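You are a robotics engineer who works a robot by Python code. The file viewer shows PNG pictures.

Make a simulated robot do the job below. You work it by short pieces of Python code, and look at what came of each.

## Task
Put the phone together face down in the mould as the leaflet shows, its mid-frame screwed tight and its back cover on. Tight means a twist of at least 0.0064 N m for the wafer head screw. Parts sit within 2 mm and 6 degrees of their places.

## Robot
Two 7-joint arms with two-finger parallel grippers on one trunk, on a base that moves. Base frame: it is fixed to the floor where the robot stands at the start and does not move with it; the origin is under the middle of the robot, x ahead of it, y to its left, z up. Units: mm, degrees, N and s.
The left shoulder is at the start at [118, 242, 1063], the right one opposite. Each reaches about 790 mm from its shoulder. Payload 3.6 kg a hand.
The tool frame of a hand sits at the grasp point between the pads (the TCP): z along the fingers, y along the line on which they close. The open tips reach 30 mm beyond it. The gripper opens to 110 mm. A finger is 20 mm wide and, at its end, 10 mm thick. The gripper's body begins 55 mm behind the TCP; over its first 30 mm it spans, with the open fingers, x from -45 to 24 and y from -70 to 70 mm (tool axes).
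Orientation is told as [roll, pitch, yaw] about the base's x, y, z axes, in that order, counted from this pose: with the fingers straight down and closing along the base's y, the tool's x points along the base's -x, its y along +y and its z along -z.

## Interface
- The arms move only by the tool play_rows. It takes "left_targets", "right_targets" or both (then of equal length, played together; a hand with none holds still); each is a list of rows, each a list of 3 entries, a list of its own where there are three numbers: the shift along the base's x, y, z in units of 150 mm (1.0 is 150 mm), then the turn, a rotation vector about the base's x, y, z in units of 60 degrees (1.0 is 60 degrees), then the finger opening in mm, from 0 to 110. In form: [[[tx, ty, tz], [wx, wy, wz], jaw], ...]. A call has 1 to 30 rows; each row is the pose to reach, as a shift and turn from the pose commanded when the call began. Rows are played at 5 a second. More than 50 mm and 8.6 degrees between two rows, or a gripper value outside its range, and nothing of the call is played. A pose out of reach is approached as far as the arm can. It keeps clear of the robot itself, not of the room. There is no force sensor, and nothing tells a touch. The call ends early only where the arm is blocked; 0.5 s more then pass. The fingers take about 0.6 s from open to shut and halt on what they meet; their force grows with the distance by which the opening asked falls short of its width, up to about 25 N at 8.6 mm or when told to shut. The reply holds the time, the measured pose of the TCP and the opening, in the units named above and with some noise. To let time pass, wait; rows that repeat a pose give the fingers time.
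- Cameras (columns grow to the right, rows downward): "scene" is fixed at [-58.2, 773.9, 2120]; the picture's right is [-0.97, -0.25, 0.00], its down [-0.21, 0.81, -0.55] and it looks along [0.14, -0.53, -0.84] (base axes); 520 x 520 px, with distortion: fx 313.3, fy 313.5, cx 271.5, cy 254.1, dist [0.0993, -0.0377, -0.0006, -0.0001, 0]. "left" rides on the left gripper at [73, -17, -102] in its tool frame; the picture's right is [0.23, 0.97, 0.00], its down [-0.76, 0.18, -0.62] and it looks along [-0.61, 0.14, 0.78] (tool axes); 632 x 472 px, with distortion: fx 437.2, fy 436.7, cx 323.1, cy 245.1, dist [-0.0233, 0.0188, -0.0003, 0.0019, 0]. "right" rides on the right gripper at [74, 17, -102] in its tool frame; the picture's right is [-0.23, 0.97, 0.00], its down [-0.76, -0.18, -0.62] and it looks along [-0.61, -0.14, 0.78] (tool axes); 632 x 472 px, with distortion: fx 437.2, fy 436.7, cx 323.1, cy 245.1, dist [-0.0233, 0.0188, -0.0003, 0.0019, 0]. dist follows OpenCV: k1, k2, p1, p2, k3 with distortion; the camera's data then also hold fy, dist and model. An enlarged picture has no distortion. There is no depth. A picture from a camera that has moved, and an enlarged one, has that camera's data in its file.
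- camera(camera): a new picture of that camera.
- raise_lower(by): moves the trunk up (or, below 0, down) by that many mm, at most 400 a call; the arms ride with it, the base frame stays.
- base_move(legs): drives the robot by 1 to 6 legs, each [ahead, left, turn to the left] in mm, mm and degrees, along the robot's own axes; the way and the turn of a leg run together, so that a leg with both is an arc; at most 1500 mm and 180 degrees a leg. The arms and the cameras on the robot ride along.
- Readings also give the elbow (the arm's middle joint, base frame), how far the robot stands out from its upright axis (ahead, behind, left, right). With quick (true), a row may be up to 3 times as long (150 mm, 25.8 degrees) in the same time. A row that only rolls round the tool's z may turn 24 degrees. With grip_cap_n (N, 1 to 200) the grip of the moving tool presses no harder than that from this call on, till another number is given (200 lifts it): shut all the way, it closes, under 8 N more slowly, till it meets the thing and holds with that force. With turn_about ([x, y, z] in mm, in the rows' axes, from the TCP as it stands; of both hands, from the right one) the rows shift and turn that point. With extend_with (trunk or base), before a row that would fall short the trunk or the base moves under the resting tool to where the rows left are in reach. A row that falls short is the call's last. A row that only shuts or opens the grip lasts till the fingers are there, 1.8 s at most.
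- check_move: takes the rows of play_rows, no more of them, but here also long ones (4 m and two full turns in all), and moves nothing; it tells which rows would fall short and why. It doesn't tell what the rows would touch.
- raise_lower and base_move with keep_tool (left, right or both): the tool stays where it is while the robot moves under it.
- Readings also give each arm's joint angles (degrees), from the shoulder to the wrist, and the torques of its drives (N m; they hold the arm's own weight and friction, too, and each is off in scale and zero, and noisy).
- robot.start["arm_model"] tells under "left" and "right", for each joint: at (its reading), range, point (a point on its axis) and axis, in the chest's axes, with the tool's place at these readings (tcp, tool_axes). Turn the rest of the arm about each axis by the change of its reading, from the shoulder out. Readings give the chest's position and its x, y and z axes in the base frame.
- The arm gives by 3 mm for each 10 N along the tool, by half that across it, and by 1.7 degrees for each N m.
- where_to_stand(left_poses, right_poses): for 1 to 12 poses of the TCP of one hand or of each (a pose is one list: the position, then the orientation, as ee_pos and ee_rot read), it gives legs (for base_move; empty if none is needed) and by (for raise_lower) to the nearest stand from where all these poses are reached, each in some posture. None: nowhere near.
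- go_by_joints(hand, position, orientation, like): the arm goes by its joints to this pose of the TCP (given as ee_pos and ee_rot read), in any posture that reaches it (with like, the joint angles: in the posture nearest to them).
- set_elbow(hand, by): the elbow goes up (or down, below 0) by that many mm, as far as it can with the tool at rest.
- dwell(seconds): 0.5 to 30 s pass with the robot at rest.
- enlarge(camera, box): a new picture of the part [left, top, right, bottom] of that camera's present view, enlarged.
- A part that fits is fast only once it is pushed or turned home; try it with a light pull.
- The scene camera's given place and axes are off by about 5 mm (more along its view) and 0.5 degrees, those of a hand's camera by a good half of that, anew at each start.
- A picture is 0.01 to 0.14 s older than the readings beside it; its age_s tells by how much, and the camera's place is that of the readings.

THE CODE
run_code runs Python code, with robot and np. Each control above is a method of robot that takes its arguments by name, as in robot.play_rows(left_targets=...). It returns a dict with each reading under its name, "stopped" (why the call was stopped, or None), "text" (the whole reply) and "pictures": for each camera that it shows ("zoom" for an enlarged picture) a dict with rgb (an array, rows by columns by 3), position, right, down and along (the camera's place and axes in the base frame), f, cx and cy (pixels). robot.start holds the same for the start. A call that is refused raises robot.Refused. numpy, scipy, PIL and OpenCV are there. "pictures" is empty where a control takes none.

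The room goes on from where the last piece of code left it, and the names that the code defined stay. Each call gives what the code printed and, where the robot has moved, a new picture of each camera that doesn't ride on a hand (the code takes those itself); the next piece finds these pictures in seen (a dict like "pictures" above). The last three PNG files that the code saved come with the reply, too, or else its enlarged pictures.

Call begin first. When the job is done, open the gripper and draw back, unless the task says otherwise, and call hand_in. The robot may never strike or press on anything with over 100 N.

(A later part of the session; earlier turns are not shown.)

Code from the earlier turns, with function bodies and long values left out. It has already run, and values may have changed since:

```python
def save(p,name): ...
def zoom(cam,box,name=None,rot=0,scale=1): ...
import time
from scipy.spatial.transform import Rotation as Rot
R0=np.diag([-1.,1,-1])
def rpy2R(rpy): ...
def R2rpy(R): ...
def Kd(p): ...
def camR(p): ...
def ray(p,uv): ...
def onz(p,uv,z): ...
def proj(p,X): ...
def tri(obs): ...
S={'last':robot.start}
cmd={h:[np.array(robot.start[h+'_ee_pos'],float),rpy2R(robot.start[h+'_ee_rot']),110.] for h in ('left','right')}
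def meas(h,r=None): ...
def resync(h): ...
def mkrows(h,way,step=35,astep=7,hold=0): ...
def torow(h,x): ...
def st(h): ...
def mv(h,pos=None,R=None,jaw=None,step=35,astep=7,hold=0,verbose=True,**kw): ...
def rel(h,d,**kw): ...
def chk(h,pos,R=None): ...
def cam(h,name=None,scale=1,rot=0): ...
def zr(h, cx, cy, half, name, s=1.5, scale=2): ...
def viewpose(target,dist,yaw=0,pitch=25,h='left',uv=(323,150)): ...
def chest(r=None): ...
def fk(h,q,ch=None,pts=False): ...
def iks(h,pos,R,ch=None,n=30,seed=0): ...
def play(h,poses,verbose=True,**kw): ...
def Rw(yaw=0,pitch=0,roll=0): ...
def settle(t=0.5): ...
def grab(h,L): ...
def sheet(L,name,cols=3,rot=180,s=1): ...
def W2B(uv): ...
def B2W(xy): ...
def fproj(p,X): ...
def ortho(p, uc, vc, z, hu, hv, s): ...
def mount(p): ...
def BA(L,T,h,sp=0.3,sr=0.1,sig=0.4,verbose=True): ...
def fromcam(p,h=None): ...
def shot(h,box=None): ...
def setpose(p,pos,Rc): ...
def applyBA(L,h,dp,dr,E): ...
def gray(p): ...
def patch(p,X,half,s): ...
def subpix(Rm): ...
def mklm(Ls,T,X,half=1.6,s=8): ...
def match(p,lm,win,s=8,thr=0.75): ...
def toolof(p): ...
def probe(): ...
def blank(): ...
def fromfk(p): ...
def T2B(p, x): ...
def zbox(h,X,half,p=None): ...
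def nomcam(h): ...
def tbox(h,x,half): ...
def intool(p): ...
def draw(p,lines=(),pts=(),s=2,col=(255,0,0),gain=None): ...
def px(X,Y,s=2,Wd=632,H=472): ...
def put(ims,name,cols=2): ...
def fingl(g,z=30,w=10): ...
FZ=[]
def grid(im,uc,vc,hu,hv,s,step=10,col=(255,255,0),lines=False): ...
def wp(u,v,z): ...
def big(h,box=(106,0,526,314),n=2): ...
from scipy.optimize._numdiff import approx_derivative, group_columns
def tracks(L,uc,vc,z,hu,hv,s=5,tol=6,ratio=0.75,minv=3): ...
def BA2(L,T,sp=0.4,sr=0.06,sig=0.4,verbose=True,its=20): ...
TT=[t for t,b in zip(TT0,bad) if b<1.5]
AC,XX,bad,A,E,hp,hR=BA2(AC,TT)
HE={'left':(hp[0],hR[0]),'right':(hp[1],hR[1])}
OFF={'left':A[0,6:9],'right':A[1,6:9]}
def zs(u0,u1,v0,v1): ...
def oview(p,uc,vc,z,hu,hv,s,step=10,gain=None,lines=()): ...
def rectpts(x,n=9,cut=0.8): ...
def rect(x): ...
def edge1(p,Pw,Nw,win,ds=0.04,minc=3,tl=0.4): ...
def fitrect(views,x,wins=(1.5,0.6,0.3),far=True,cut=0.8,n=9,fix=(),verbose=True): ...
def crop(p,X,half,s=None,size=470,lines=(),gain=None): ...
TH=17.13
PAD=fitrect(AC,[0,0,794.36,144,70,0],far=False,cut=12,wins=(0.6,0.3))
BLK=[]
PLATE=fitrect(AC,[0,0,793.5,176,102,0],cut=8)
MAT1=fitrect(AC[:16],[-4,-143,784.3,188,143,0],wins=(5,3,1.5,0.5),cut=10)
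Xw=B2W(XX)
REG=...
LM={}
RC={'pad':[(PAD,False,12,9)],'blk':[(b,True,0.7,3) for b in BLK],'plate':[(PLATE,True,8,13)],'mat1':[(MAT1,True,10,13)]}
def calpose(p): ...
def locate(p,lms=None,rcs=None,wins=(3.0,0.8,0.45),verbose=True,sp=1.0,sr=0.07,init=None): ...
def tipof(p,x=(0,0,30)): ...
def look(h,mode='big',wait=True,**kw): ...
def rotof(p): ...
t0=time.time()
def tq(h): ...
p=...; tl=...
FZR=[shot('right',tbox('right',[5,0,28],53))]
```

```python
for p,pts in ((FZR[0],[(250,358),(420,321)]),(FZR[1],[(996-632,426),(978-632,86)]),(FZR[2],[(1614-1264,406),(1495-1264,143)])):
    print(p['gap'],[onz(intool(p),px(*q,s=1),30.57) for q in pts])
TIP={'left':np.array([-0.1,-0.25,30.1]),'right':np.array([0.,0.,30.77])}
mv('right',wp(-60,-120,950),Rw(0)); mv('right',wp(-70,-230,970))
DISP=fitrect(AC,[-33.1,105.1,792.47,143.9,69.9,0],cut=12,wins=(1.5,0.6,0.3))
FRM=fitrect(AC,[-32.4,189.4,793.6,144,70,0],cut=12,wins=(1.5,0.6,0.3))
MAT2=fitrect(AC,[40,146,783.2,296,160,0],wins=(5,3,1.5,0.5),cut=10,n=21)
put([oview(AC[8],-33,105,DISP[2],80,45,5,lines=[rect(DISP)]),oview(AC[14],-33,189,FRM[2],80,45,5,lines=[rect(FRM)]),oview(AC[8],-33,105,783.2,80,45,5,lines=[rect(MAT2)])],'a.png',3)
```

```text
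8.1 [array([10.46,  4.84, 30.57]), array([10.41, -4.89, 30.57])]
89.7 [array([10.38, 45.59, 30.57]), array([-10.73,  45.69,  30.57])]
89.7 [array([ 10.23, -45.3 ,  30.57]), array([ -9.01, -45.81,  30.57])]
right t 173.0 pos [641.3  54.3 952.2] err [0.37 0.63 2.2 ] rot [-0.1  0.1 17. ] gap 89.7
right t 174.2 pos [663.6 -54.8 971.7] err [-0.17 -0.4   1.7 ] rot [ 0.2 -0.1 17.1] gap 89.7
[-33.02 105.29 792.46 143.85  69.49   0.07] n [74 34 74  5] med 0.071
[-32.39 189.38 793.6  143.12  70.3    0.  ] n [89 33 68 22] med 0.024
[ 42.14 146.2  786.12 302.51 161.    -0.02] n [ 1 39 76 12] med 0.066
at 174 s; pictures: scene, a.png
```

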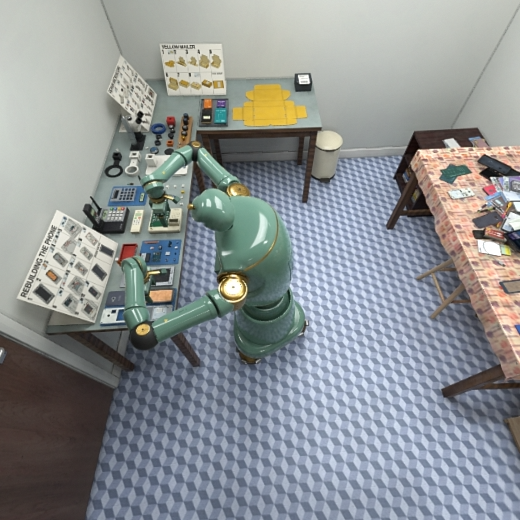

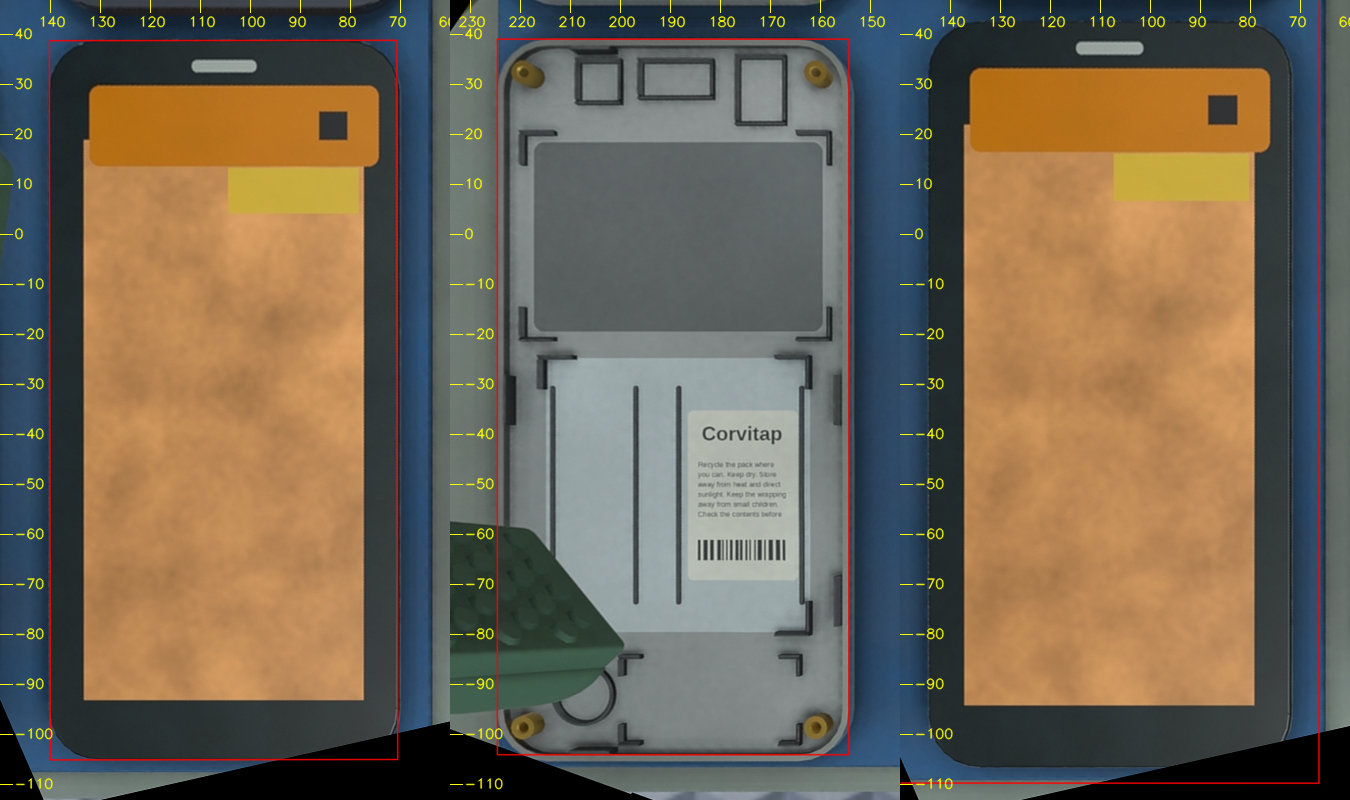

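```python
TIP['right']=np.array([0.75,0,30.77])
def Wm(): return Rot.from_euler('z',TH,degrees=True).as_matrix()
def tipof(p,x=None): return B2W(T2B(p,TIP[p['hand']] if x is None else x))
def goto(h,w,R=None,pt=None,**kw):
    # open loop: put the tool point pt (default: the tips) at work-frame position w
    R=cmd[h][1] if R is None else R; pt=TIP[h] if pt is None else pt
    return mv(h,W2B(np.array(w,float))-R@pt,R,**kw)
def servo(h,w,R=None,pt=None,tol=0.25,ztol=None,n=6,mode='full',rtol=0.2,verbose=True,gain=0.9,**kw):
    pt=TIP[h] if pt is None else pt; ztol=ztol or tol; w=np.array(w,float)
    for i in range(n+1):
        p=look(h,mode,verbose=False,**kw)
        if not p['ok']: raise RuntimeError('no fix')
        tp,tR=toolof(p); cur=B2W(tp+tR@pt); e=w-cur
        rv=np.zeros(3) if R is None else Rot.from_matrix(R@tR.T).as_rotvec(degrees=True)
        done=np.hypot(*e[:2])<tol and abs(e[2])<ztol and np.linalg.norm(rv)<rtol
        if done or i==n:
            if verbose: print('servo',h,'it',i,'at',cur,'err',-e,'rot err',-Wm().T@rv,'sd',p['sd'][:3],'OK' if done else 'not within tol')
            return p
        dR=Rot.from_rotvec(rv if np.linalg.norm(rv)>rtol*0.6 else rv*0,degrees=True).as_matrix(); Rn=dR@cmd[h][1]
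        g=1 if np.linalg.norm(e)>1.5 else gain
        mv(h,cmd[h][0]+Wm()@e*g+cmd[h][1]@pt-Rn@pt,Rn,verbose=False,step=20)
def tocur(p): return tipof(p)
DISP[:]=[-33.05,105.2,792.47,144,70,0.03]
RC['disp']=[(fitrect(AC,[-37.2,105.2,792.5,112,56,0],far=False,cut=8,wins=(1.2,0.5,0.3)),False,8,9),(fitrect(AC,[21.7,103.2,792.5,16,58,0],far=False,cut=3,wins=(1.2,0.5,0.3)),False,3,7),(DISP.copy(),True,12,9)]
goto('left',[-33.05,105.2,815],Rw(0),jaw=75)
p=servo('left',[-33.05,105.2,798],Rw(0),tol=0.4,ztol=1)
p=servo('left',[-33.05,105.2,790.05],Rw(0),tol=0.4,ztol=0.2)
put(draw(p,[W2B(rect(DISP))]+[T2B(p,l+TIP['left']-[0,0,30]) for l in fingl(p['gap'])],s=2),'a.png')
```

```text
[-37.03 105.19 792.49 112.07  56.08   0.03] n [ 11  42 104  84] med 0.025
[ 21.79 103.14 792.51  16.17  57.92  -0.03] n [104 103 108 108] med 0.022
left t 175.1 pos [599.9 276.  845.2] err [-0.29 -1.03  0.1 ] rot [ 0.1  0.1 17.4] gap 75.3
servo left it 6 at [-32.68 105.38 796.92] err [ 0.37  0.18 -1.08] rot err [0.04 0.2  0.12] sd [0.13 0.12 0.09] not within tol
servo left it 5 at [-33.21 105.19 789.92] err [-0.16 -0.01 -0.13] rot err [ 0.07 -0.09  0.16] sd [0.13 0.11 0.1 ] OK
at 188 s; pictures: scene, a.png
```

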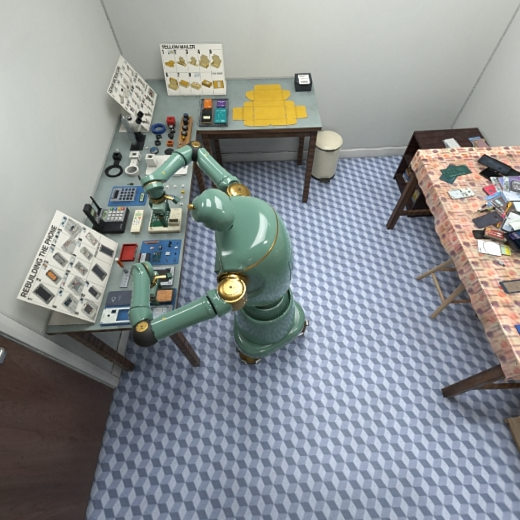

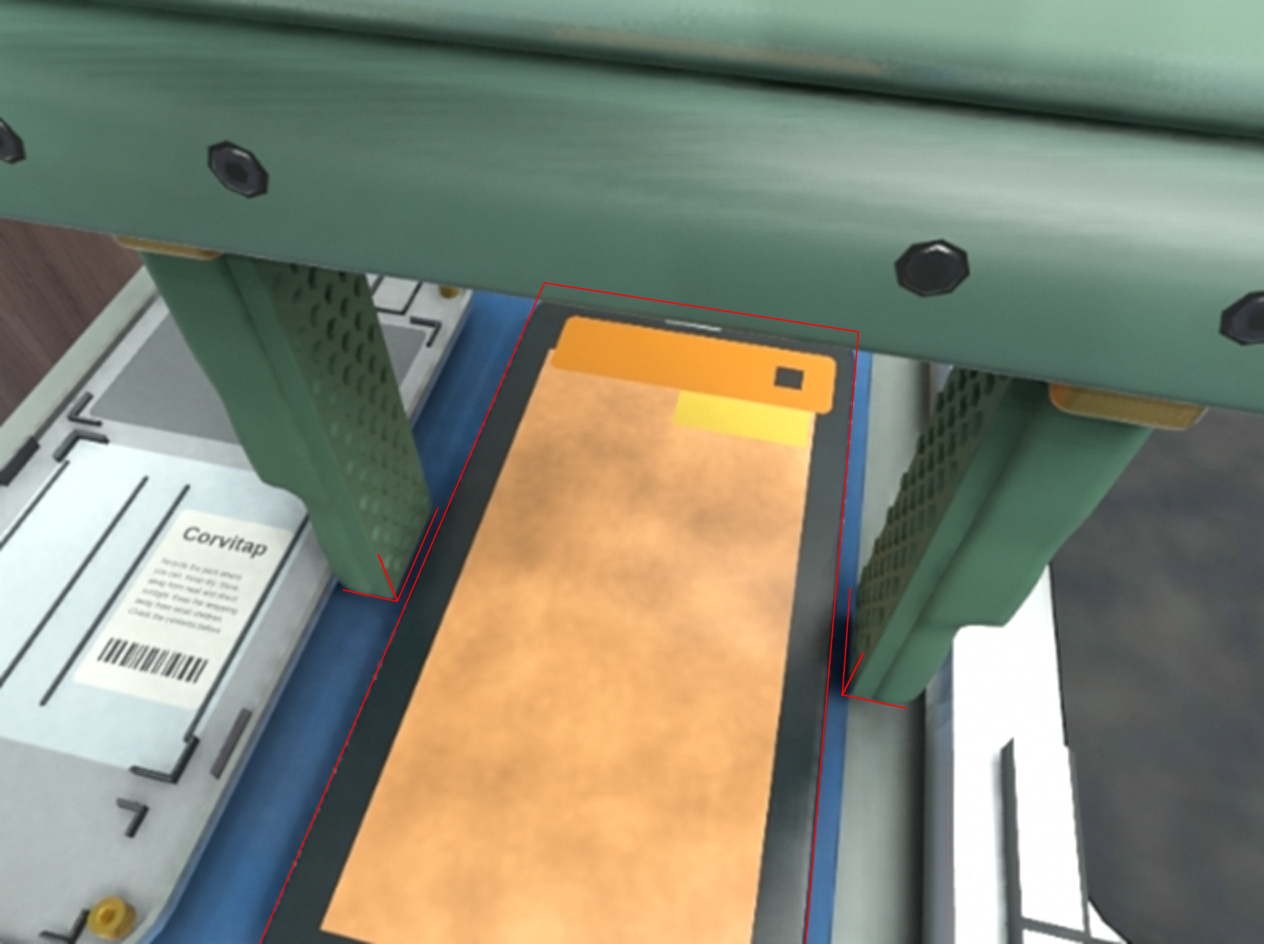

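```python
def locate(p,lms=None,rcs=None,wins=(3.0,0.8,0.45),verbose=True,sp=1.0,sr=0.07,prior=None,centre=None,minn=5):
    gray(p); p=calpose(p) if prior is None else setpose(p,prior['position'],camR(prior))
    pos0,Rc0=np.array(p['position'],float),camR(p); x=np.zeros(6); c0=pos0 if centre is None else W2B(np.array(centre,float)); Wd=Wm()
    M=[l for k in (LM if lms is None else lms) for l in LM.get(k,[])]; RR=[r for k in (RC if rcs is None else rcs) for r in RC.get(k,[])]
    def pose(x):
        dR=Rot.from_rotvec(Wd@x[3:],degrees=True).as_matrix(); return c0+dR@(pos0-c0)+Wd@x[:3],dR@Rc0
    at=lambda x:setpose(p,*pose(x))
    EP=[]
    for (xr,far,cut,n) in RR:
        for q in rectpts(xr,n,cut):
            if not far or np.dot(q[3:],B2W(pos0)-q[:3])<0: EP.append(q)
    for w in wins:
        cur=at(x); A_=[];B_=[]
        for lm in M:
            d=match(cur,lm,w,s=5 if w>2 else 8)
            if d is not None: A_.append((lm['X'],ray(cur,fproj(cur,lm['X']+d))[1]@camR(cur)))
        for q in EP:
            d=edge1(cur,q[:3],q[3:],min(w,2.0))
            if d is not None:
                v=W2B(q[:3]+d*q[3:])-cur['position']; B_.append((W2B(q[:3]),v@camR(cur),W2B(q[:3]+q[3:])-W2B(q[:3])))
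        if len(A_)+len(B_)<minn: print('locate: too few'); p['ok']=False; return p
        Xs=np.array([a[0] for a in A_+B_]); Vs=np.array([a[1] for a in A_+B_]); Ns=np.array([b[2] for b in B_]).reshape(-1,3); na=len(A_)
        def err(x):
            c,Rc=pose(x); V=Vs@Rc.T; D=c+V*((Xs[:,2:]-c[2])/V[:,2:])-Xs
            return np.r_[D[:na,:2].ravel(),(D[na:]*Ns).sum(1)]
        for sc in ((1.0,0.5,0.25,0.12) if w>=1 else (0.2,0.08)):
            for it in range(3):
                e=err(x); wt=1/np.sqrt(1+(e/sc)**2)/0.12
                f=lambda x:np.r_[err(x)*wt,x[:3]/sp,x[3:]/sr]
                Jm=approx_derivative(f,x,abs_step=1e-4,method='2-point'); x=x-np.linalg.solve(Jm.T@Jm,Jm.T@f(x))
    e=abs(err(x)); sd=np.sqrt(np.diag(np.linalg.inv(Jm.T@Jm)))
    if verbose: print('  loc lm',na,'edge',len(B_),'med %.3f'%np.median(e),'corr',x,'sd',sd)
    q=at(x); q['ok']=True; q['sd']=sd; q['x']=x; q['med']=np.median(e); return q
HELD={}
def take(name,h,pg,centre,yaw=0):
    HELD[name]={'LM':LM.pop(name,[]),'RC':RC.pop(name,[]),'pg':pg,'c':np.array(centre,float),'h':h,'A':Wm()@Rot.from_euler('z',yaw,degrees=True).as_matrix()}
def inhand(name,p=None,sp=(1,1,0.5),sr=(1,1,1.5),wins=(2.5,0.8,0.4),mode='full',**kw):
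    H=HELD[name]; h=H['h']
    if p is None: settle(); p=big(h) if mode=='big' else shot(h) if mode=='full' else shot(h,mode)
    LM['_']=H['LM']; RC['_']=H['RC']
    try: q=locate(p,['_'],['_'],wins=wins,prior=H['pg'],centre=H['c'],sp=np.array(sp),sr=np.array(sr),**kw)
    finally: LM.pop('_'); RC.pop('_')
    tp,tR=toolof(q); H['pt']=tR.T@(W2B(H['c'])-tp); H['Rt']=tR.T@H['A']; H['q']=q
    print(name,'in tool',H['pt']-TIP[h],'tilt',Rot.from_matrix(tR@Rw(0).T).as_rotvec(degrees=True)@Wm()); return q
def Rfor(name,yaw=0): return Wm()@Rot.from_euler('z',yaw,degrees=True).as_matrix()@HELD[name]['Rt'].T
def grip(h,jaw=0,N=12,hold=3):
    r=mv(h,jaw=jaw,hold=hold,verbose=False,grip_cap_n=N); print('gap',r[h+'_finger_gap'])
take('disp','left',p,[-33.05,105.2,790.4],0.03)
grip('left',0,12); rel('left',[0,0,6],step=3)
q=inhand('disp'); p=look('left','full'); print(tipof(p),tipof(p,HELD['disp']['pt']))
put(draw(q,[W2B(rect(r[0])) for r in HELD['disp']['RC']],s=1.5),'a.png')
```

```text
gap 69.4
left t 189.7 pos [602.1 278.2 824.7] err [ 1.9   1.91 -1.33] rot [ 0.   0.  17.3] gap 69.4
  loc lm 4 edge 61 med 0.052 corr [ 0.56  0.17 -0.53  0.46  0.28  0.03] sd [0.11 0.03 0.11 0.13 0.12 0.04]
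disp in tool [ 0.39 -0.16 -1.01] tilt [0.52 0.19 0.19]
  loc lm 31 edge 6 med 0.016 corr [ 0.58 -0.56 -0.7  -0.06 -0.01 -0.05] sd [0.17 0.15 0.09 0.04 0.05 0.05]
[-31.61 106.16 795.1 ] [-32.  106.  796.1]
at 191 s; pictures: scene, a.png
```

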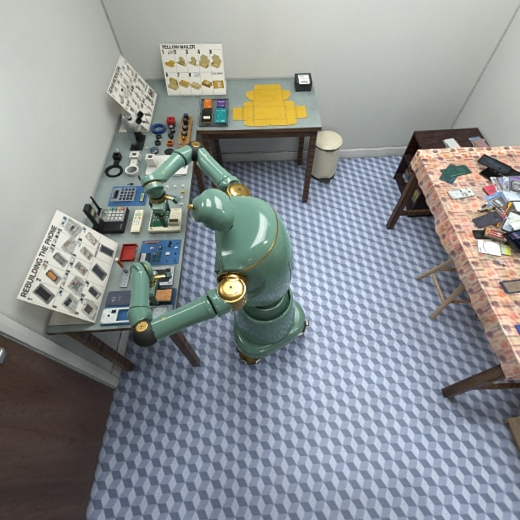

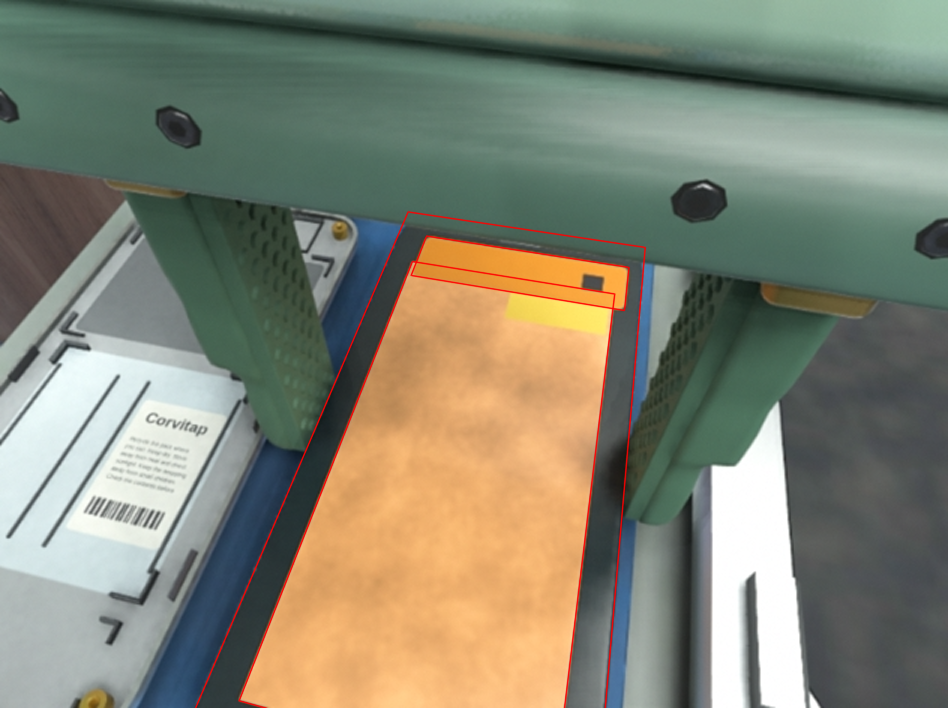

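```python
rel('left',[0,0,18],step=10)
goto('left',[0,0,814],Rfor('disp'),pt=HELD['disp']['pt'],step=20)
q=inhand('disp',mode='big')
RC.pop('pad')
p=servo('left',[0,0,801.5],Rfor('disp'),pt=HELD['disp']['pt'],tol=0.3,ztol=0.8,rtol=0.2,n=8)
def heldrect(p,name,lu,lv,dz=0):
    H=HELD[name]; c=np.array([[1,1],[1,-1],[-1,-1],[-1,1],[1,1]])*[lu/2,lv/2]; return T2B(p,H['pt']+np.c_[c,np.full(5,dz)]@H['Rt'].T)
put(draw(p,[W2B(rect(b)) for b in BLK]+[(heldrect(p,'disp',144,70,2.07),(0,255,0))],s=2),'a.png')
```

```text
left t 191.6 pos [600.9 277.2 843.1] err [ 0.7   0.91 -0.93] rot [ 0.   0.  17.3] gap 69.4
left t 193.3 pos [664.4 185.6 841.9] err [ 1.14 -0.67 -1.2 ] rot [ 0.8  0.3 17.3] gap 69.4
  loc lm 4 edge 61 med 0.011 corr [ 0.34  0.05 -0.5   0.37  0.11 -0.02] sd [0.09 0.02 0.09 0.09 0.1  0.03]
disp in tool [ 0.18 -0.04 -0.97] tilt [0.43 0.02 0.14]
servo left it 8 at [  0.22  -0.25 802.29] err [ 0.22 -0.25  0.79] rot err [-0.14 -0.04  0.03] sd [0.09 0.09 0.08] not within tol
at 202 s; pictures: scene, a.png
```

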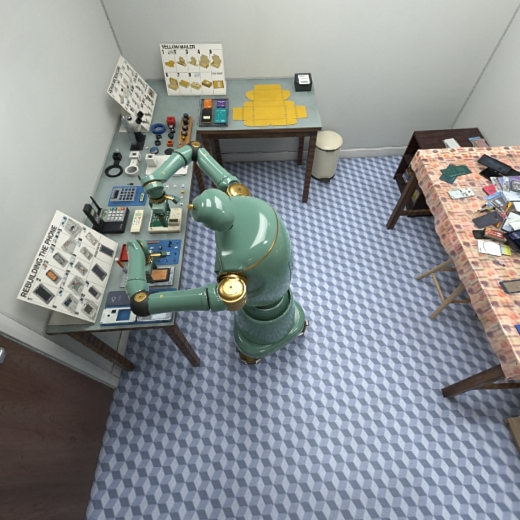

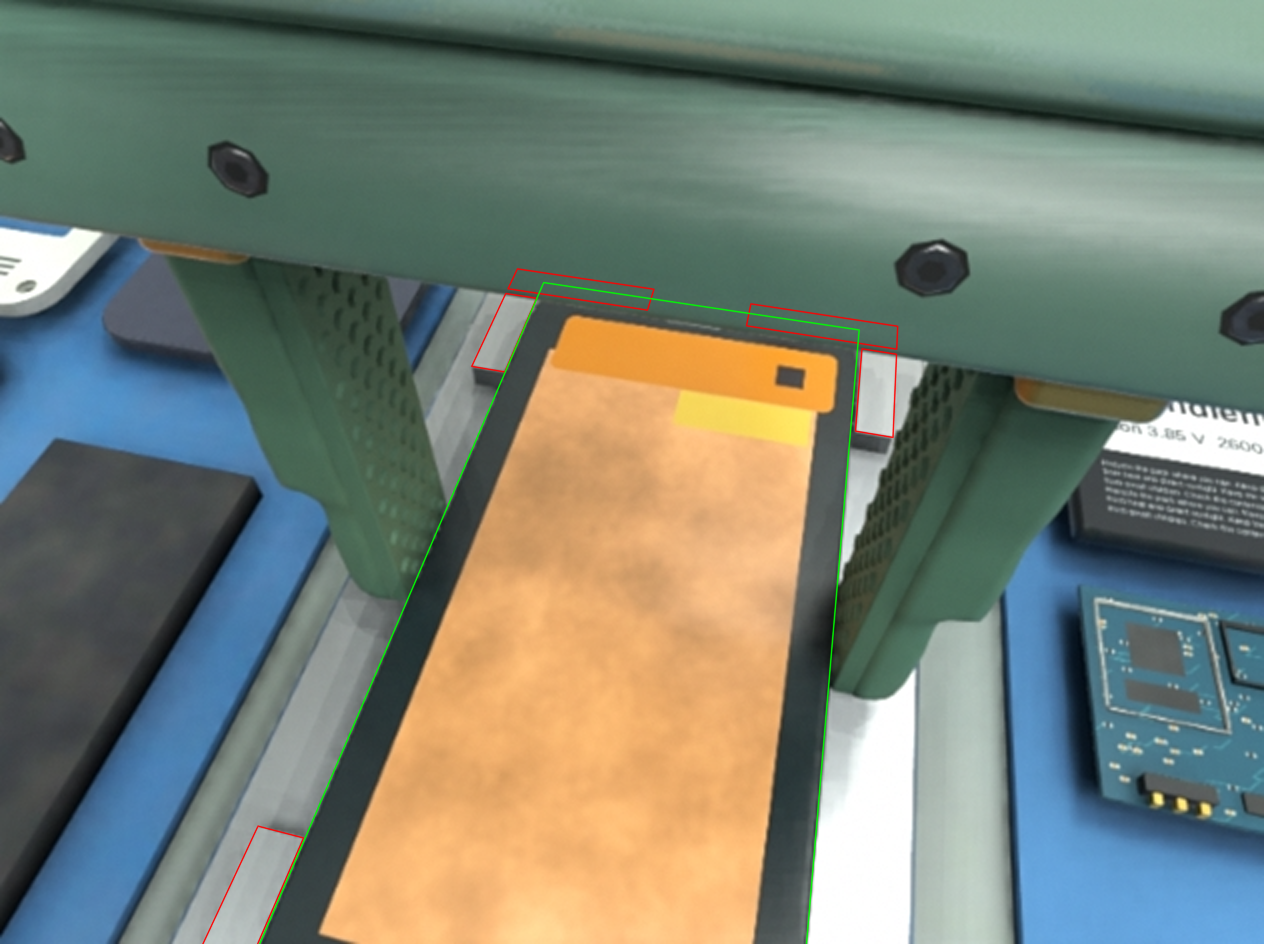

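```python
def descend(h,w,zs,pt=None,tol=0.35,n=3,**kw):
    for z in zs:
        p=servo(h,[w[0],w[1],z],None,pt=pt,tol=tol,ztol=0.7,n=n,**kw)
    return p
p=descend('left',[0,0],[799.5,797.8,796.3],pt=HELD['disp']['pt'])
q=inhand('disp',p); print(tq('left'))
put(draw(p,[W2B(rect(b)) for b in BLK]+[(heldrect(p,'disp',144,70,2.07),(0,255,0))],s=1.5),'a.png')
```

```text
servo left it 3 at [ -0.24  -1.33 799.57] err [-0.24 -1.33  0.07] rot err [0. 0. 0.] sd [0.1  0.09 0.08] not within tol
servo left it 2 at [  0.11  -0.13 797.54] err [ 0.11 -0.13 -0.26] rot err [0. 0. 0.] sd [0.1  0.09 0.08] OK
servo left it 3 at [  0.26  -0.16 795.94] err [ 0.26 -0.16 -0.36] rot err [0. 0. 0.] sd [0.1  0.09 0.08] OK
  loc lm 5 edge 61 med 0.042 corr [ 0.56  0.14 -0.6   0.47  0.19  0.03] sd [0.11 0.03 0.1  0.12 0.11 0.03]
disp in tool [ 0.4  -0.13 -1.08] tilt [0.54 0.1  0.19]
[15.65 -0.56  7.95 -0.34  0.11 -0.31  0.  ]
at 211 s; pictures: scene, a.png
```

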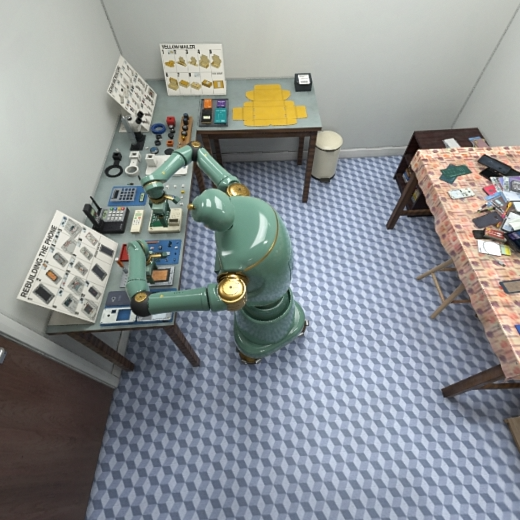

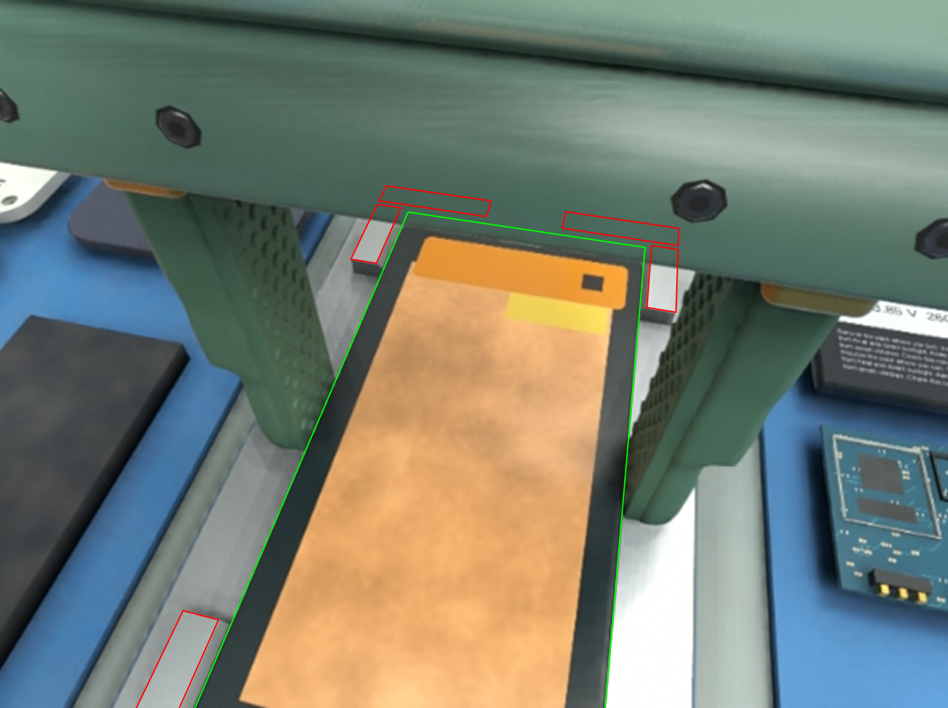

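```python
rel('left',[0,0,-1.7]); p=look('left','full',verbose=False); print(tipof(p),tipof(p,HELD['disp']['pt']))
mv('left',jaw=80,verbose=False); rel('left',[0,0,30],step=15)
def where(name,p,w,yaw=0,sp=(1.5,1.5,1.0),sr=(1.5,1.5,3),wins=(2.5,0.8,0.4),verbose=True):
    # pose of a known part that lies near work position w (its reference point), from a located picture
    H=HELD[name]; Rz=Wm()@Rot.from_euler('z',yaw,degrees=True).as_matrix()@H['A'].T; c=W2B(H['c']); wb=W2B(np.array(w,float))
    pr=setpose(p,c+Rz.T@(p['position']-wb),Rz.T@camR(p)); LM['_']=H['LM']; RC['_']=H['RC']
    try: q=locate(p,['_'],['_'],wins=wins,prior=pr,centre=H['c'],sp=np.array(sp),sr=np.array(sr),verbose=verbose)
    finally: LM.pop('_'); RC.pop('_')
    Rr=camR(p)@camR(q).T; cn=p['position']+Rr@(c-q['position']); rv=Wm().T@Rot.from_matrix(Rr@H['A']@Wm().T).as_rotvec(degrees=True)
    print(name,'lies at',B2W(cn),'rot',rv); H['now']=(cn,Rr); return B2W(cn),rv
p=look('left'); where('disp',p,[0,0,794.36])
put(draw(p,[W2B(rect([0,0,796.43,144,70,0]))],s=0.9),'a.png')
```

```text
left t 211.8 pos [663.1 185.7 823.8] err [0.16 0.76 0.08] rot [ 0.3  0.  17.3] gap 69.4
[  0.55  -0.1  794.53] [  0.16  -0.24 795.61]
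left t 213.6 pos [664.9 185.4 852.5] err [ 1.96  0.46 -1.22] rot [ 0.2  0.  17.3] gap 80.1
  loc lm 5 edge 55 med 0.022 corr [-1.14  0.7   1.06  0.02  0.05  0.  ] sd [0.16 0.18 0.13 0.05 0.05 0.03]
  loc lm 7 edge 70 med 0.014 corr [-0.25  0.14  0.22  0.07  0.11  0.02] sd [0.09 0.03 0.11 0.11 0.1  0.03]
disp lies at [  0.25  -0.14 794.14] rot [-0.07 -0.11 -0.02]
at 214 s; pictures: scene, a.png
```

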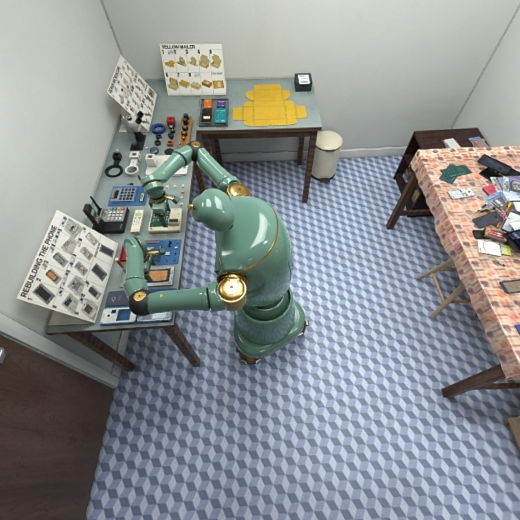

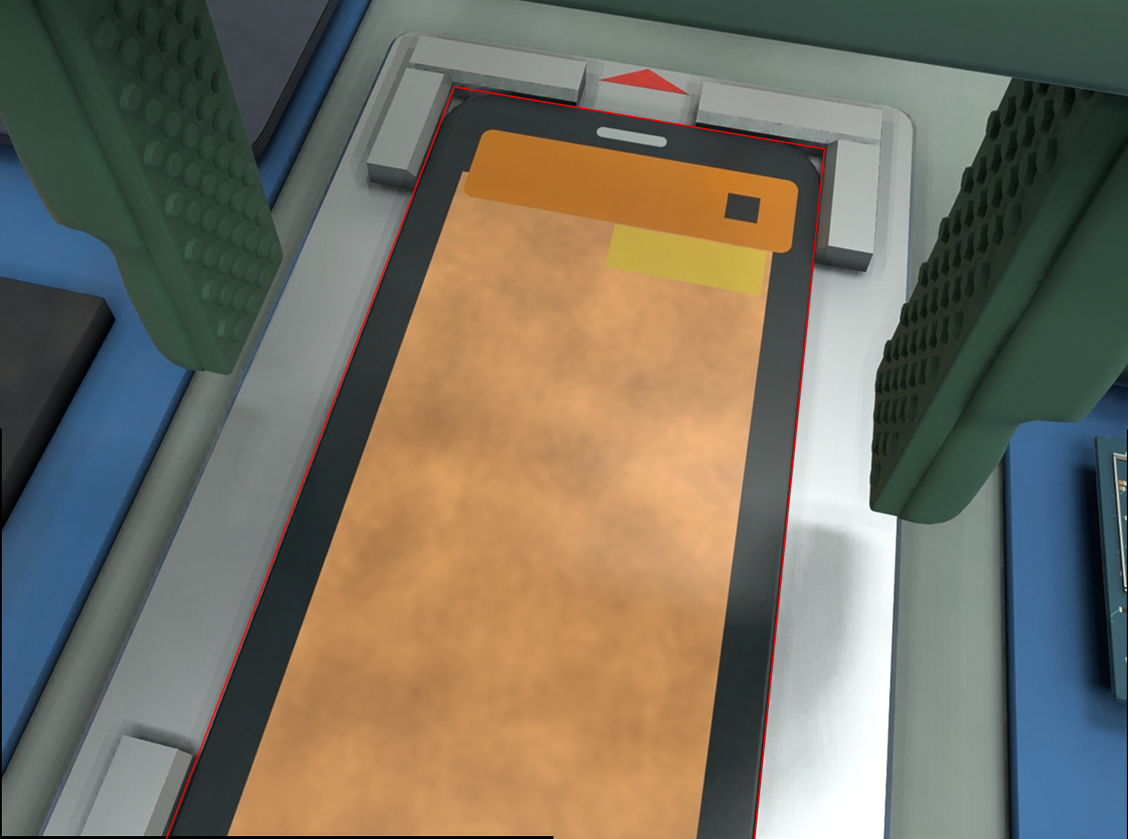

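```python
def place_model(name):
    H=HELD[name]; cn,Rr=H['now']; c=W2B(H['c']); cache={}
    def tv(v):
        if id(v) not in cache: cache[id(v)]=setpose(v,cn+Rr@(v['position']-c),Rr@camR(v))
        return cache[id(v)]
    LM[name]=[dict(l,X=cn+Rr@(l['X']-c),views=[tv(v) for v in l['views']]) for l in H['LM']]
    yaw=Rot.from_matrix(Rr).as_rotvec(degrees=True)[2]
    RC[name]=[(np.r_[B2W(cn+Rr@(W2B(r[0][:3])-c)),r[0][3:5],r[0][5]+yaw],)+tuple(r[1:]) for r in H['RC']]
place_model('disp')
def vis(h='left'):
    p=locate(shot(h),['disp'],['disp','blk','plate'],wins=(2.5,0.6),verbose=False); return tipof(p)
def exper(title,fn,n=10):
    a=vis(); c=B2W(cmd['left'][0]); out=[];er=[];t0=S['last']['time']
    for i in range(n):
        fn(i); b=vis(); d=B2W(cmd['left'][0]); out.append((b-a)-(d-c)); er.append(b-d+[0,0,30]); a,c=b,d
    out=np.array(out); print(title,'step error sd',np.sqrt((out**2).mean(0)),'dt',(S['last']['time']-t0)/n); print(np.array(er).T)
rs=np.random.RandomState(1)
exper('same pose 1 row',lambda i:(rel('left',[0,0,0],verbose=False),settle()),12)
exper('same pose 8 rows',lambda i:(rel('left',[0,0,0],hold=7,verbose=False),settle()),8)
exper('dwell',lambda i:settle(2),3)
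exper('0.5mm steps',lambda i:(rel('left',[0,0,0.5],verbose=False),settle()),12)
exper('no settle',lambda i:(rel('left',[0,0,-0.5],verbose=False)),12)
blank()
```

```text
same pose 1 row step error sd [0.02 0.03 0.02] dt 0.7999999999999995
[[ 1.34  1.39  1.4   1.4   1.39  1.39  1.39  1.41  1.41  1.38  1.39  1.39]
 [ 0.82  0.86  0.86  0.85  0.86  0.85  0.86  0.86  0.86  0.87  0.87  0.86]
 [-0.83 -0.86 -0.85 -0.85 -0.84 -0.87 -0.86 -0.88 -0.88 -0.88 -0.87 -0.86]]
same pose 8 rows step error sd [0.01 0.02 0.02] dt 2.200000000000003
[[ 1.38  1.39  1.4   1.4   1.37  1.39  1.38  1.39]
 [ 0.86  0.87  0.86  0.86  0.89  0.9   0.85  0.87]
 [-0.86 -0.88 -0.86 -0.87 -0.84 -0.84 -0.85 -0.87]]
dwell step error sd [0.01 0.   0.01] dt 2.0
[[ 1.39  1.41  1.39]
 [ 0.85  0.86  0.85]
 [-0.87 -0.86 -0.85]]
0.5mm steps step error sd [0.41 0.45 0.45] dt 0.9666666666666638
[[ 1.01  0.98  1.66  1.09  0.77  1.08  0.65  0.64  0.87  1.49  1.49  0.99]
 [ 0.77  0.76  1.7   1.49  1.54  1.84  1.8   1.78  1.67  0.5   0.56  0.52]
 [ 0.15 -0.41 -0.52 -0.54 -0.66 -0.65 -0.68 -0.64 -0.33 -0.35 -0.86 -0.04]]
no settle step error sd [0.41 0.54 0.49] dt 0.4583333333333333
[[ 1.02  1.58  1.27  1.28  0.86  0.3   0.69  1.16  0.61  0.68  0.64  1.28]
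 [ 0.3   1.25  1.22  1.26  1.16  0.18  0.68  1.26  0.29  0.29  0.26  0.2 ]
 [-0.35 -0.35 -0.6  -0.16 -0.22 -0.47 -0.76 -1.26 -1.54 -1.09 -0.51 -1.72]]
at 264 s; pictures: scene, z.png
```

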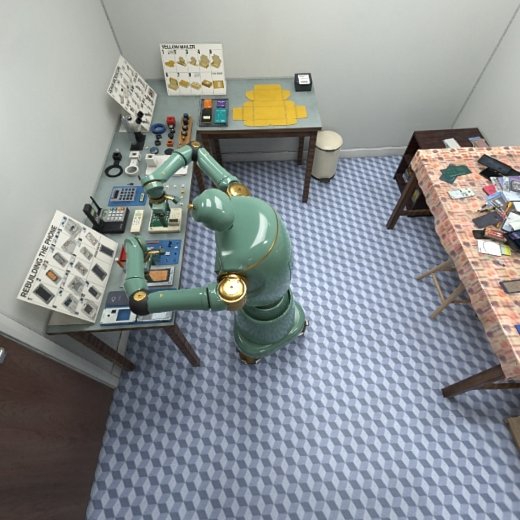

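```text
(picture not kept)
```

```python
def exper2(steps):
    a0=vis(); c0=B2W(cmd['left'][0]); q0=np.array(S['last']['left_joint angles'])
    for d in steps:
        rel('left',Wm()@np.array(d,float),verbose=False); settle(); print(B2W(cmd['left'][0])-c0,vis()-a0,np.array(S['last']['left_joint angles'])-q0)
exper2([(0,0,1),(0,0,-1)]*4); print()
exper2([(0,0,-0.1)]*14+[(0.1,0,0)]*12); blank()
```

```text
[0. 0. 1.] [ 0.2  -0.36  1.87] [ 0.2 -0.1  0.  -0.1  0.1  0.2 -0.1]
[0. 0. 0.] [0.83 0.59 1.2 ] [ 0.1  0.1  0.  -0.1  0.1  0.1 -0.2]
[0. 0. 1.] [0.43 0.49 2.65] [ 0.3  0.1  0.   0.   0.2  0.2 -0.1]
[0. 0. 0.] [-0.3   0.37  1.69] [0.2 0.1 0.  0.2 0.1 0.1 0. ]
[0. 0. 1.] [-0.26  0.39  1.75] [0.2 0.1 0.  0.2 0.1 0.1 0. ]
[0. 0. 0.] [-0.55  0.1   0.56] [0.1 0.  0.  0.2 0.1 0.  0.2]
[0. 0. 1.] [-0.54  0.12  0.59] [0.1 0.  0.  0.2 0.1 0.  0.2]
[0. 0. 0.] [-0.55  0.03 -0.3 ] [ 0.   0.  -0.1  0.2  0.  -0.1  0.2]

[ 0.   0.  -0.1] [-0.84 -0.12 -0.23] [0.  0.1 0.  0.2 0.  0.  0.2]
[ 0.   0.  -0.2] [-0.85 -0.14 -0.19] [0.  0.  0.  0.2 0.  0.  0.2]
[ 0.   0.  -0.3] [-0.84 -0.15 -0.2 ] [0.  0.  0.  0.2 0.  0.  0.2]
[ 0.   0.  -0.4] [-0.85 -0.16 -0.19] [0.  0.  0.  0.2 0.  0.  0.2]
[ 0.   0.  -0.5] [ 0.32  0.72 -0.5 ] [ 0.   0.1  0.   0.   0.  -0.1  0. ]
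[ 0.   0.  -0.6] [ 0.33  0.68 -0.45] [ 0.   0.1  0.   0.   0.  -0.1  0. ]
[ 0.   0.  -0.7] [ 0.42 -0.63  0.39] [ 0.1 -0.1  0.  -0.3  0.1  0.  -0.1]
[ 0.   0.  -0.8] [ 0.39 -0.56  0.35] [ 0.1 -0.1  0.  -0.3  0.1  0.  -0.1]
[ 0.   0.  -0.9] [ 0.38  0.83 -0.14] [ 0.   0.1 -0.1  0.   0.1 -0.1 -0.1]
[ 0.  0. -1.] [ 0.37  0.74 -0.11] [ 0.   0.1 -0.1  0.   0.1 -0.1 -0.1]
[ 0.   0.  -1.1] [0.93 0.58 0.27] [ 0.1  0.1 -0.1 -0.2  0.1  0.  -0.2]
[ 0.   0.  -1.2] [0.2  1.06 0.82] [0.1 0.2 0.  0.1 0.1 0.  0. ]
[ 0.   0.  -1.3] [ 0.12  0.91 -0.05] [ 0.   0.2 -0.1  0.1  0.1 -0.1  0. ]
[ 0.   0.  -1.4] [ 0.14  0.93 -0.04] [ 0.1  0.2 -0.1  0.1  0.1 -0.1  0. ]
[ 0.1 -0.  -1.4] [ 0.1   0.9  -0.02] [ 0.1  0.2 -0.1  0.1  0.1 -0.1  0. ]
[ 0.2 -0.  -1.4] [ 0.66 -0.27  0.39] [ 0.1 -0.1 -0.1 -0.2  0.2 -0.1 -0.1]
[ 0.3 -0.  -1.4] [ 0.68 -0.18  0.34] [ 0.1  0.  -0.1 -0.2  0.2 -0.1 -0.1]
[ 0.4 -0.  -1.4] [1.35 0.76 0.76] [ 0.2  0.1 -0.1 -0.3  0.2  0.  -0.3]
[ 0.5 -0.  -1.4] [1.3  0.7  0.73] [ 0.2  0.1 -0.1 -0.3  0.2  0.  -0.3]
[ 0.6 -0.  -1.4] [ 0.8  -0.4   1.14] [ 0.2 -0.1  0.  -0.3  0.2  0.  -0.2]
[ 0.7 -0.  -1.4] [ 0.8  -0.32  1.12] [ 0.2 -0.1  0.  -0.3  0.2  0.  -0.2]
[ 0.8 -0.  -1.4] [0.47 0.67 0.48] [ 0.1  0.1 -0.1 -0.1  0.2 -0.1 -0.1]
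[ 0.9 -0.  -1.4] [0.43 0.56 0.53] [ 0.1  0.1 -0.1 -0.1  0.2 -0.1 -0.1]
[ 1.  -0.  -1.4] [0.44 0.58 0.5 ] [ 0.1  0.1 -0.1 -0.1  0.2 -0.1 -0.1]
[ 1.1 -0.  -1.4] [ 1.01  0.45 -0.15] [ 0.1  0.  -0.1 -0.2  0.2 -0.1 -0.2]
[ 1.2 -0.  -1.4] [ 1.02  0.48 -0.1 ] [ 0.1  0.  -0.1 -0.2  0.2 -0.1 -0.2]
at 296 s; pictures: scene, z.png
```

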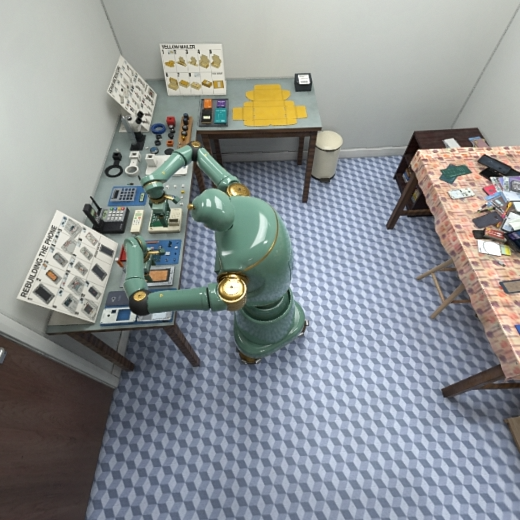

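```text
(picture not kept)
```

```python
def vis2(h='left'):
    p=locate(shot(h),['disp'],['disp','blk','plate'],wins=(2.5,0.6),verbose=False); return tipof(p),rotof(p)
a0,r0=vis2()
for by in (2,-1,-1,-0.5,-0.5,-2,3,-1):
    try:
        S['last']=robot.raise_lower(by=by); settle(); a,r=vis2(); print(by,a-a0,r-r0,S['last']['chest position'],S['last']['left_joint angles']); a0,r0=a,r
    except robot.Refused as e: print(by,e)
cmd['left'][0]=cmd['left'][0]+[0,0,-1]; cmd['right'][0]=cmd['right'][0]+[0,0,-1]
rel('left',[0,0,0]); settle(); a,r=vis2(); print('same',a-a0,r-r0); a0,r0=a,r
for d in (1,-1,1,-1,3,-3):
    mv('left',None,Rot.from_euler('z',d,degrees=True).as_matrix()@cmd['left'][1],verbose=False); settle(); a,r=vis2(); print('roll',d,a-a0,r-r0); a0,r0=a,r
for g in (70,60,80):
    mv('left',jaw=g,verbose=False); settle(); a,r=vis2(); print('jaw',g,a-a0,r-r0); a0,r0=a,r
blank()
```

```text
2 [ 0.31 -0.47  2.11] [-0.01  0.01  0.03] [252.2, 69.5, 1076.6] [115.1, 8.7, -108.2, 86.4, -104.9, 88.7, -129.7]
-1 [ 0.26 -0.03 -0.97] [0.02 0.04 0.01] [251.9, 68.8, 1075.2] [118.1, 7.8, -111.8, 86.6, -100.1, 85.0, -128.8]
-1 [-0.64 -0.03 -0.59] [ 0.   -0.1  -0.02] [251.8, 68.7, 1075.2] [118.1, 7.8, -111.8, 86.7, -100.2, 84.9, -128.7]
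-0.5 [ 0.59 -0.08 -0.5 ] [-0.01  0.05  0.02] [253.6, 71.5, 1071.1] [119.5, 7.4, -113.1, 86.8, -98.2, 83.6, -128.5]
-0.5 [-0.36 -0.12 -0.74] [-0.01 -0.01 -0.01] [253.7, 71.5, 1071.1] [119.5, 7.4, -113.1, 86.9, -98.2, 83.5, -128.3]
-2 [-0.07  0.39 -1.89] [-0.04  0.01 -0.  ] [253.7, 71.5, 1071.1] [119.3, 7.5, -113.2, 87.0, -98.4, 83.3, -128.2]
3 [ 0.54 -0.15  2.52] [0.03 0.04 0.01] [253.7, 71.5, 1071.1] [119.5, 7.5, -113.1, 86.9, -98.2, 83.6, -128.5]
-1 [-0.48 -0.04 -0.6 ] [-0.01 -0.02  0.01] [253.7, 71.5, 1071.1] [119.5, 7.5, -113.1, 87.0, -98.2, 83.5, -128.3]
left t 306.0 pos [665.9 185.6 850.8] err [ 1.82  0.31 -0.52] rot [ 0.1  0.1 17.3] gap 80.1
same [ 0.08  0.   -0.  ] [-0.01  0.   -0.  ]
roll 1 [-0.05  0.01  0.59] [0.01 0.05 0.83]
roll -1 [ 0.59 -0.15 -0.59] [ 0.06 -0.49 -1.03]
roll 1 [-0.41 -0.01 -0.62] [-0.07  0.08  1.01]
roll -1 [ 0.01 -0.18  0.79] [-0.03 -0.02 -1.01]
roll 3 [-0.3   0.64 -0.15] [0.12 0.09 3.01]
roll -3 [-0.6  -0.11 -0.4 ] [-0.    0.12 -2.97]
jaw 70 [-0.28 -0.19  0.85] [-0.02  0.1  -0.  ]
jaw 60 [ 0.76  0.15 -0.49] [0.01 0.13 0.  ]
jaw 80 [-0.15 -0.16 -0.07] [ 0.03 -0.28 -0.05]
at 316 s; pictures: scene, z.png
```

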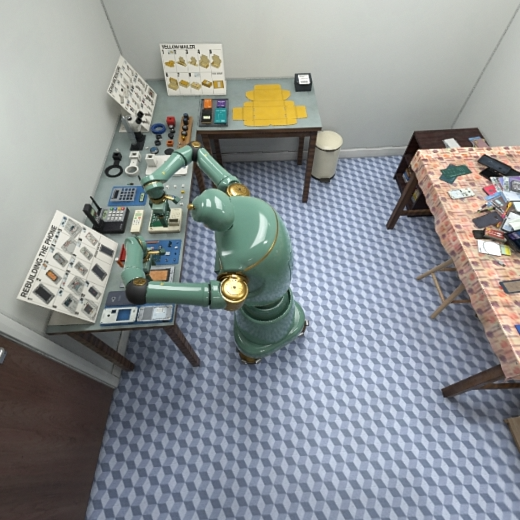

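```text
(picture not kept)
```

```python
a0,r0=vis2(); q0=np.array(S['last']['left_joint angles'])
def rep(t):
    global a0,r0,q0
    settle(); a,r=vis2(); q=np.array(S['last']['left_joint angles']); print(t,a-a0,r-r0,q-q0,S['last']['left_finger_gap'],S['last']['time']); a0,r0,q0=a,r,q
for g in (80,80,84,80,84,80,84,88,92,92,92,93,94):
    mv('left',jaw=g,verbose=False); rep(g)
for N in (5,12,3):
    mv('left',verbose=False,grip_cap_n=N); rep(('N',N))
for i in range(3):
    mv('right',jaw=60+5*i,verbose=False); rep('right jaw')
blank()
```

```text
80 [0.01 0.   0.03] [ 0.02 -0.02 -0.01] [0. 0. 0. 0. 0. 0. 0.] 79.8 317.3
80 [-0.01  0.    0.  ] [ 0.01 -0.01  0.  ] [0. 0. 0. 0. 0. 0. 0.] 79.8 318.1
84 [-0.43 -0.04  0.46] [-0.04  0.09 -0.02] [0.  0.  0.1 0.1 0.  0.1 0. ] 84.0 319.2
80 [ 0.31  0.19 -0.51] [ 0.03 -0.02  0.01] [ 0.   0.  -0.1 -0.2  0.   0.  -0.1] 79.9 320.7
84 [-0.37 -0.05  0.41] [0.01 0.06 0.  ] [0.  0.  0.  0.1 0.1 0.  0. ] 83.5 321.6
80 [ 0.26 -0.17 -0.11] [ 0.04  0.04 -0.01] [ 0.   0.   0.  -0.1  0.   0.1 -0.1] 79.4 322.9
84 [ 0.2   0.89 -0.3 ] [-0.05  0.02  0.02] [ 0.   0.1  0.   0.   0.   0.  -0.1] 83.9 324.0
88 [-0.38 -0.08  0.39] [0.03 0.09 0.02] [0.  0.  0.  0.1 0.1 0.  0.1] 88.1 325.1
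92 [ 0.05 -0.25 -0.32] [-0.05 -0.3  -0.03] [ 0.   0.   0.   0.1 -0.3 -0.2  0.3] 91.7 326.3
92 [-0.04 -0.03 -0.  ] [ 0.02  0.01 -0.01] [0. 0. 0. 0. 0. 0. 0.] 91.7 327.0
92 [0.03 0.04 0.01] [-0.03 -0.    0.01] [0. 0. 0. 0. 0. 0. 0.] 91.7 327.8
93 [ 0.16 -0.15 -0.25] [0.07 0.08 0.  ] [ 0.  -0.1  0.  -0.1  0.1  0.1 -0.2] 92.7 329.2
94 [ 0.18 -0.22  0.78] [0.03 0.18 0.02] [ 0.   0.   0.  -0.2  0.2  0.2 -0.2] 93.7 330.5
('N', 5) [-0.01  0.   -0.01] [0.01 0.   0.01] [0. 0. 0. 0. 0. 0. 0.] 93.7 331.3
('N', 12) [ 0.01  0.02 -0.02] [-0.01 -0.   -0.01] [0. 0. 0. 0. 0. 0. 0.] 93.7 332.1
('N', 3) [ 0.02 -0.   -0.  ] [0.   0.   0.01] [0. 0. 0. 0. 0. 0. 0.] 93.7 332.9
right jaw [ 0.01 -0.   -0.02] [-0.    0.   -0.01] [0. 0. 0. 0. 0. 0. 0.] 93.7 334.0
right jaw [-0.02 -0.    0.01] [ 0.   -0.01  0.01] [0. 0. 0. 0. 0. 0. 0.] 93.7 335.1
right jaw [ 0.02  0.   -0.01] [ 0.    0.   -0.01] [0. 0. 0. 0. 0. 0. 0.] 93.7 336.2
at 336 s; pictures: scene, z.png
```

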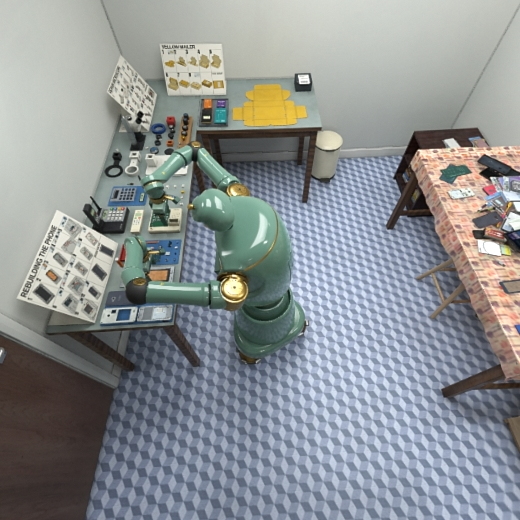

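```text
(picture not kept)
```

```python
def servo(h,w,R=None,pt=None,tol=0.25,ztol=None,n=8,mode='full',rtol=0.3,verbose=True,gain=0.7,zlo=None,**kw):
    pt=TIP[h] if pt is None else pt; ztol=ztol or tol; w=np.array(w,float); tol2=np.broadcast_to(tol,2)
    for i in range(n+1):
        p=look(h,mode,verbose=False,**kw)
        if not p['ok']: raise RuntimeError('no fix')
        tp,tR=toolof(p); cur=B2W(tp+tR@pt); e=w-cur
        rv=np.zeros(3) if R is None else Rot.from_matrix(R@tR.T).as_rotvec(degrees=True)
        done=np.hypot(*(e[:2]/tol2))<1 and abs(e[2])<ztol and np.linalg.norm(rv)<rtol
        if done or i==n:
            if verbose: print('servo',h,'it',i,'at',cur,'err',-e,'rot err',-Wm().T@rv,'sd',p['sd'][:3],'OK' if done else 'not within tol')
            p['done']=done; return p
        dR=Rot.from_rotvec(rv*0.8 if np.linalg.norm(rv)>rtol*0.6 else rv*0,degrees=True).as_matrix(); Rn=dR@cmd[h][1]
        g=np.where(abs(e)>1.5,1,gain); d=e*g
        if np.linalg.norm(d)<0.25: d*=0.25/np.linalg.norm(d)
        mv(h,cmd[h][0]+Wm()@d+cmd[h][1]@pt-Rn@pt,Rn,verbose=False,step=20)
FRM[:]=[-32.9,189.38,793.6,144.1,70.2,0]
r1=fitrect(AC,[-0.5,188.7,791.66,38,57.7,0],far=False,cut=4,wins=(1.2,0.5,0.3))
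r2=fitrect(AC,[-52,175.7,791.7,33.5,22,0],far=False,cut=3,wins=(1.0,0.5,0.3))
FRM2=fitrect(AC,FRM,cut=12,wins=(0.5,0.3))
RC['frame']=[(r1,False,4,7),(FRM2,True,12,9)]
goto('left',[-32.9,189.38,830],Rw(0),jaw=78)
p=servo('left',[-32.9,189.38,799],Rw(0),tol=0.8,ztol=1.2)
p=servo('left',[-32.9,189.38,791.0],Rw(0),tol=0.5,ztol=0.25,n=12)
put(draw(p,[W2B(rect(FRM2))]+[T2B(p,l+TIP['left']-[0,0,30]) for l in fingl(p['gap'])],s=1.5),'a.png')
```

```text
[ -0.04 189.31 791.69  38.15  58.18   0.01] n [115 112  90 113] med 0.016
[-52.14 176.14 791.68  34.21  22.46  -0.  ] n [114  89  99  91] med 0.015
[-33.03 189.37 793.62 144.41  70.29   0.01] n [89 31 70 22] med 0.021
left t 337.9 pos [574.5 358.1 861.9] err [-1.04  0.58  1.8 ] rot [-0.1  0.  16.9] gap 77.8
servo left it 2 at [-32.63 189.43 798.04] err [ 0.27  0.05 -0.96] rot err [0.   0.07 0.23] sd [0.1  0.15 0.13] OK
servo left it 2 at [-33.19 189.37 791.12] err [-0.29 -0.01  0.12] rot err [0.04 0.11 0.23] sd [0.1  0.15 0.13] OK
at 343 s; pictures: scene, a.png
```

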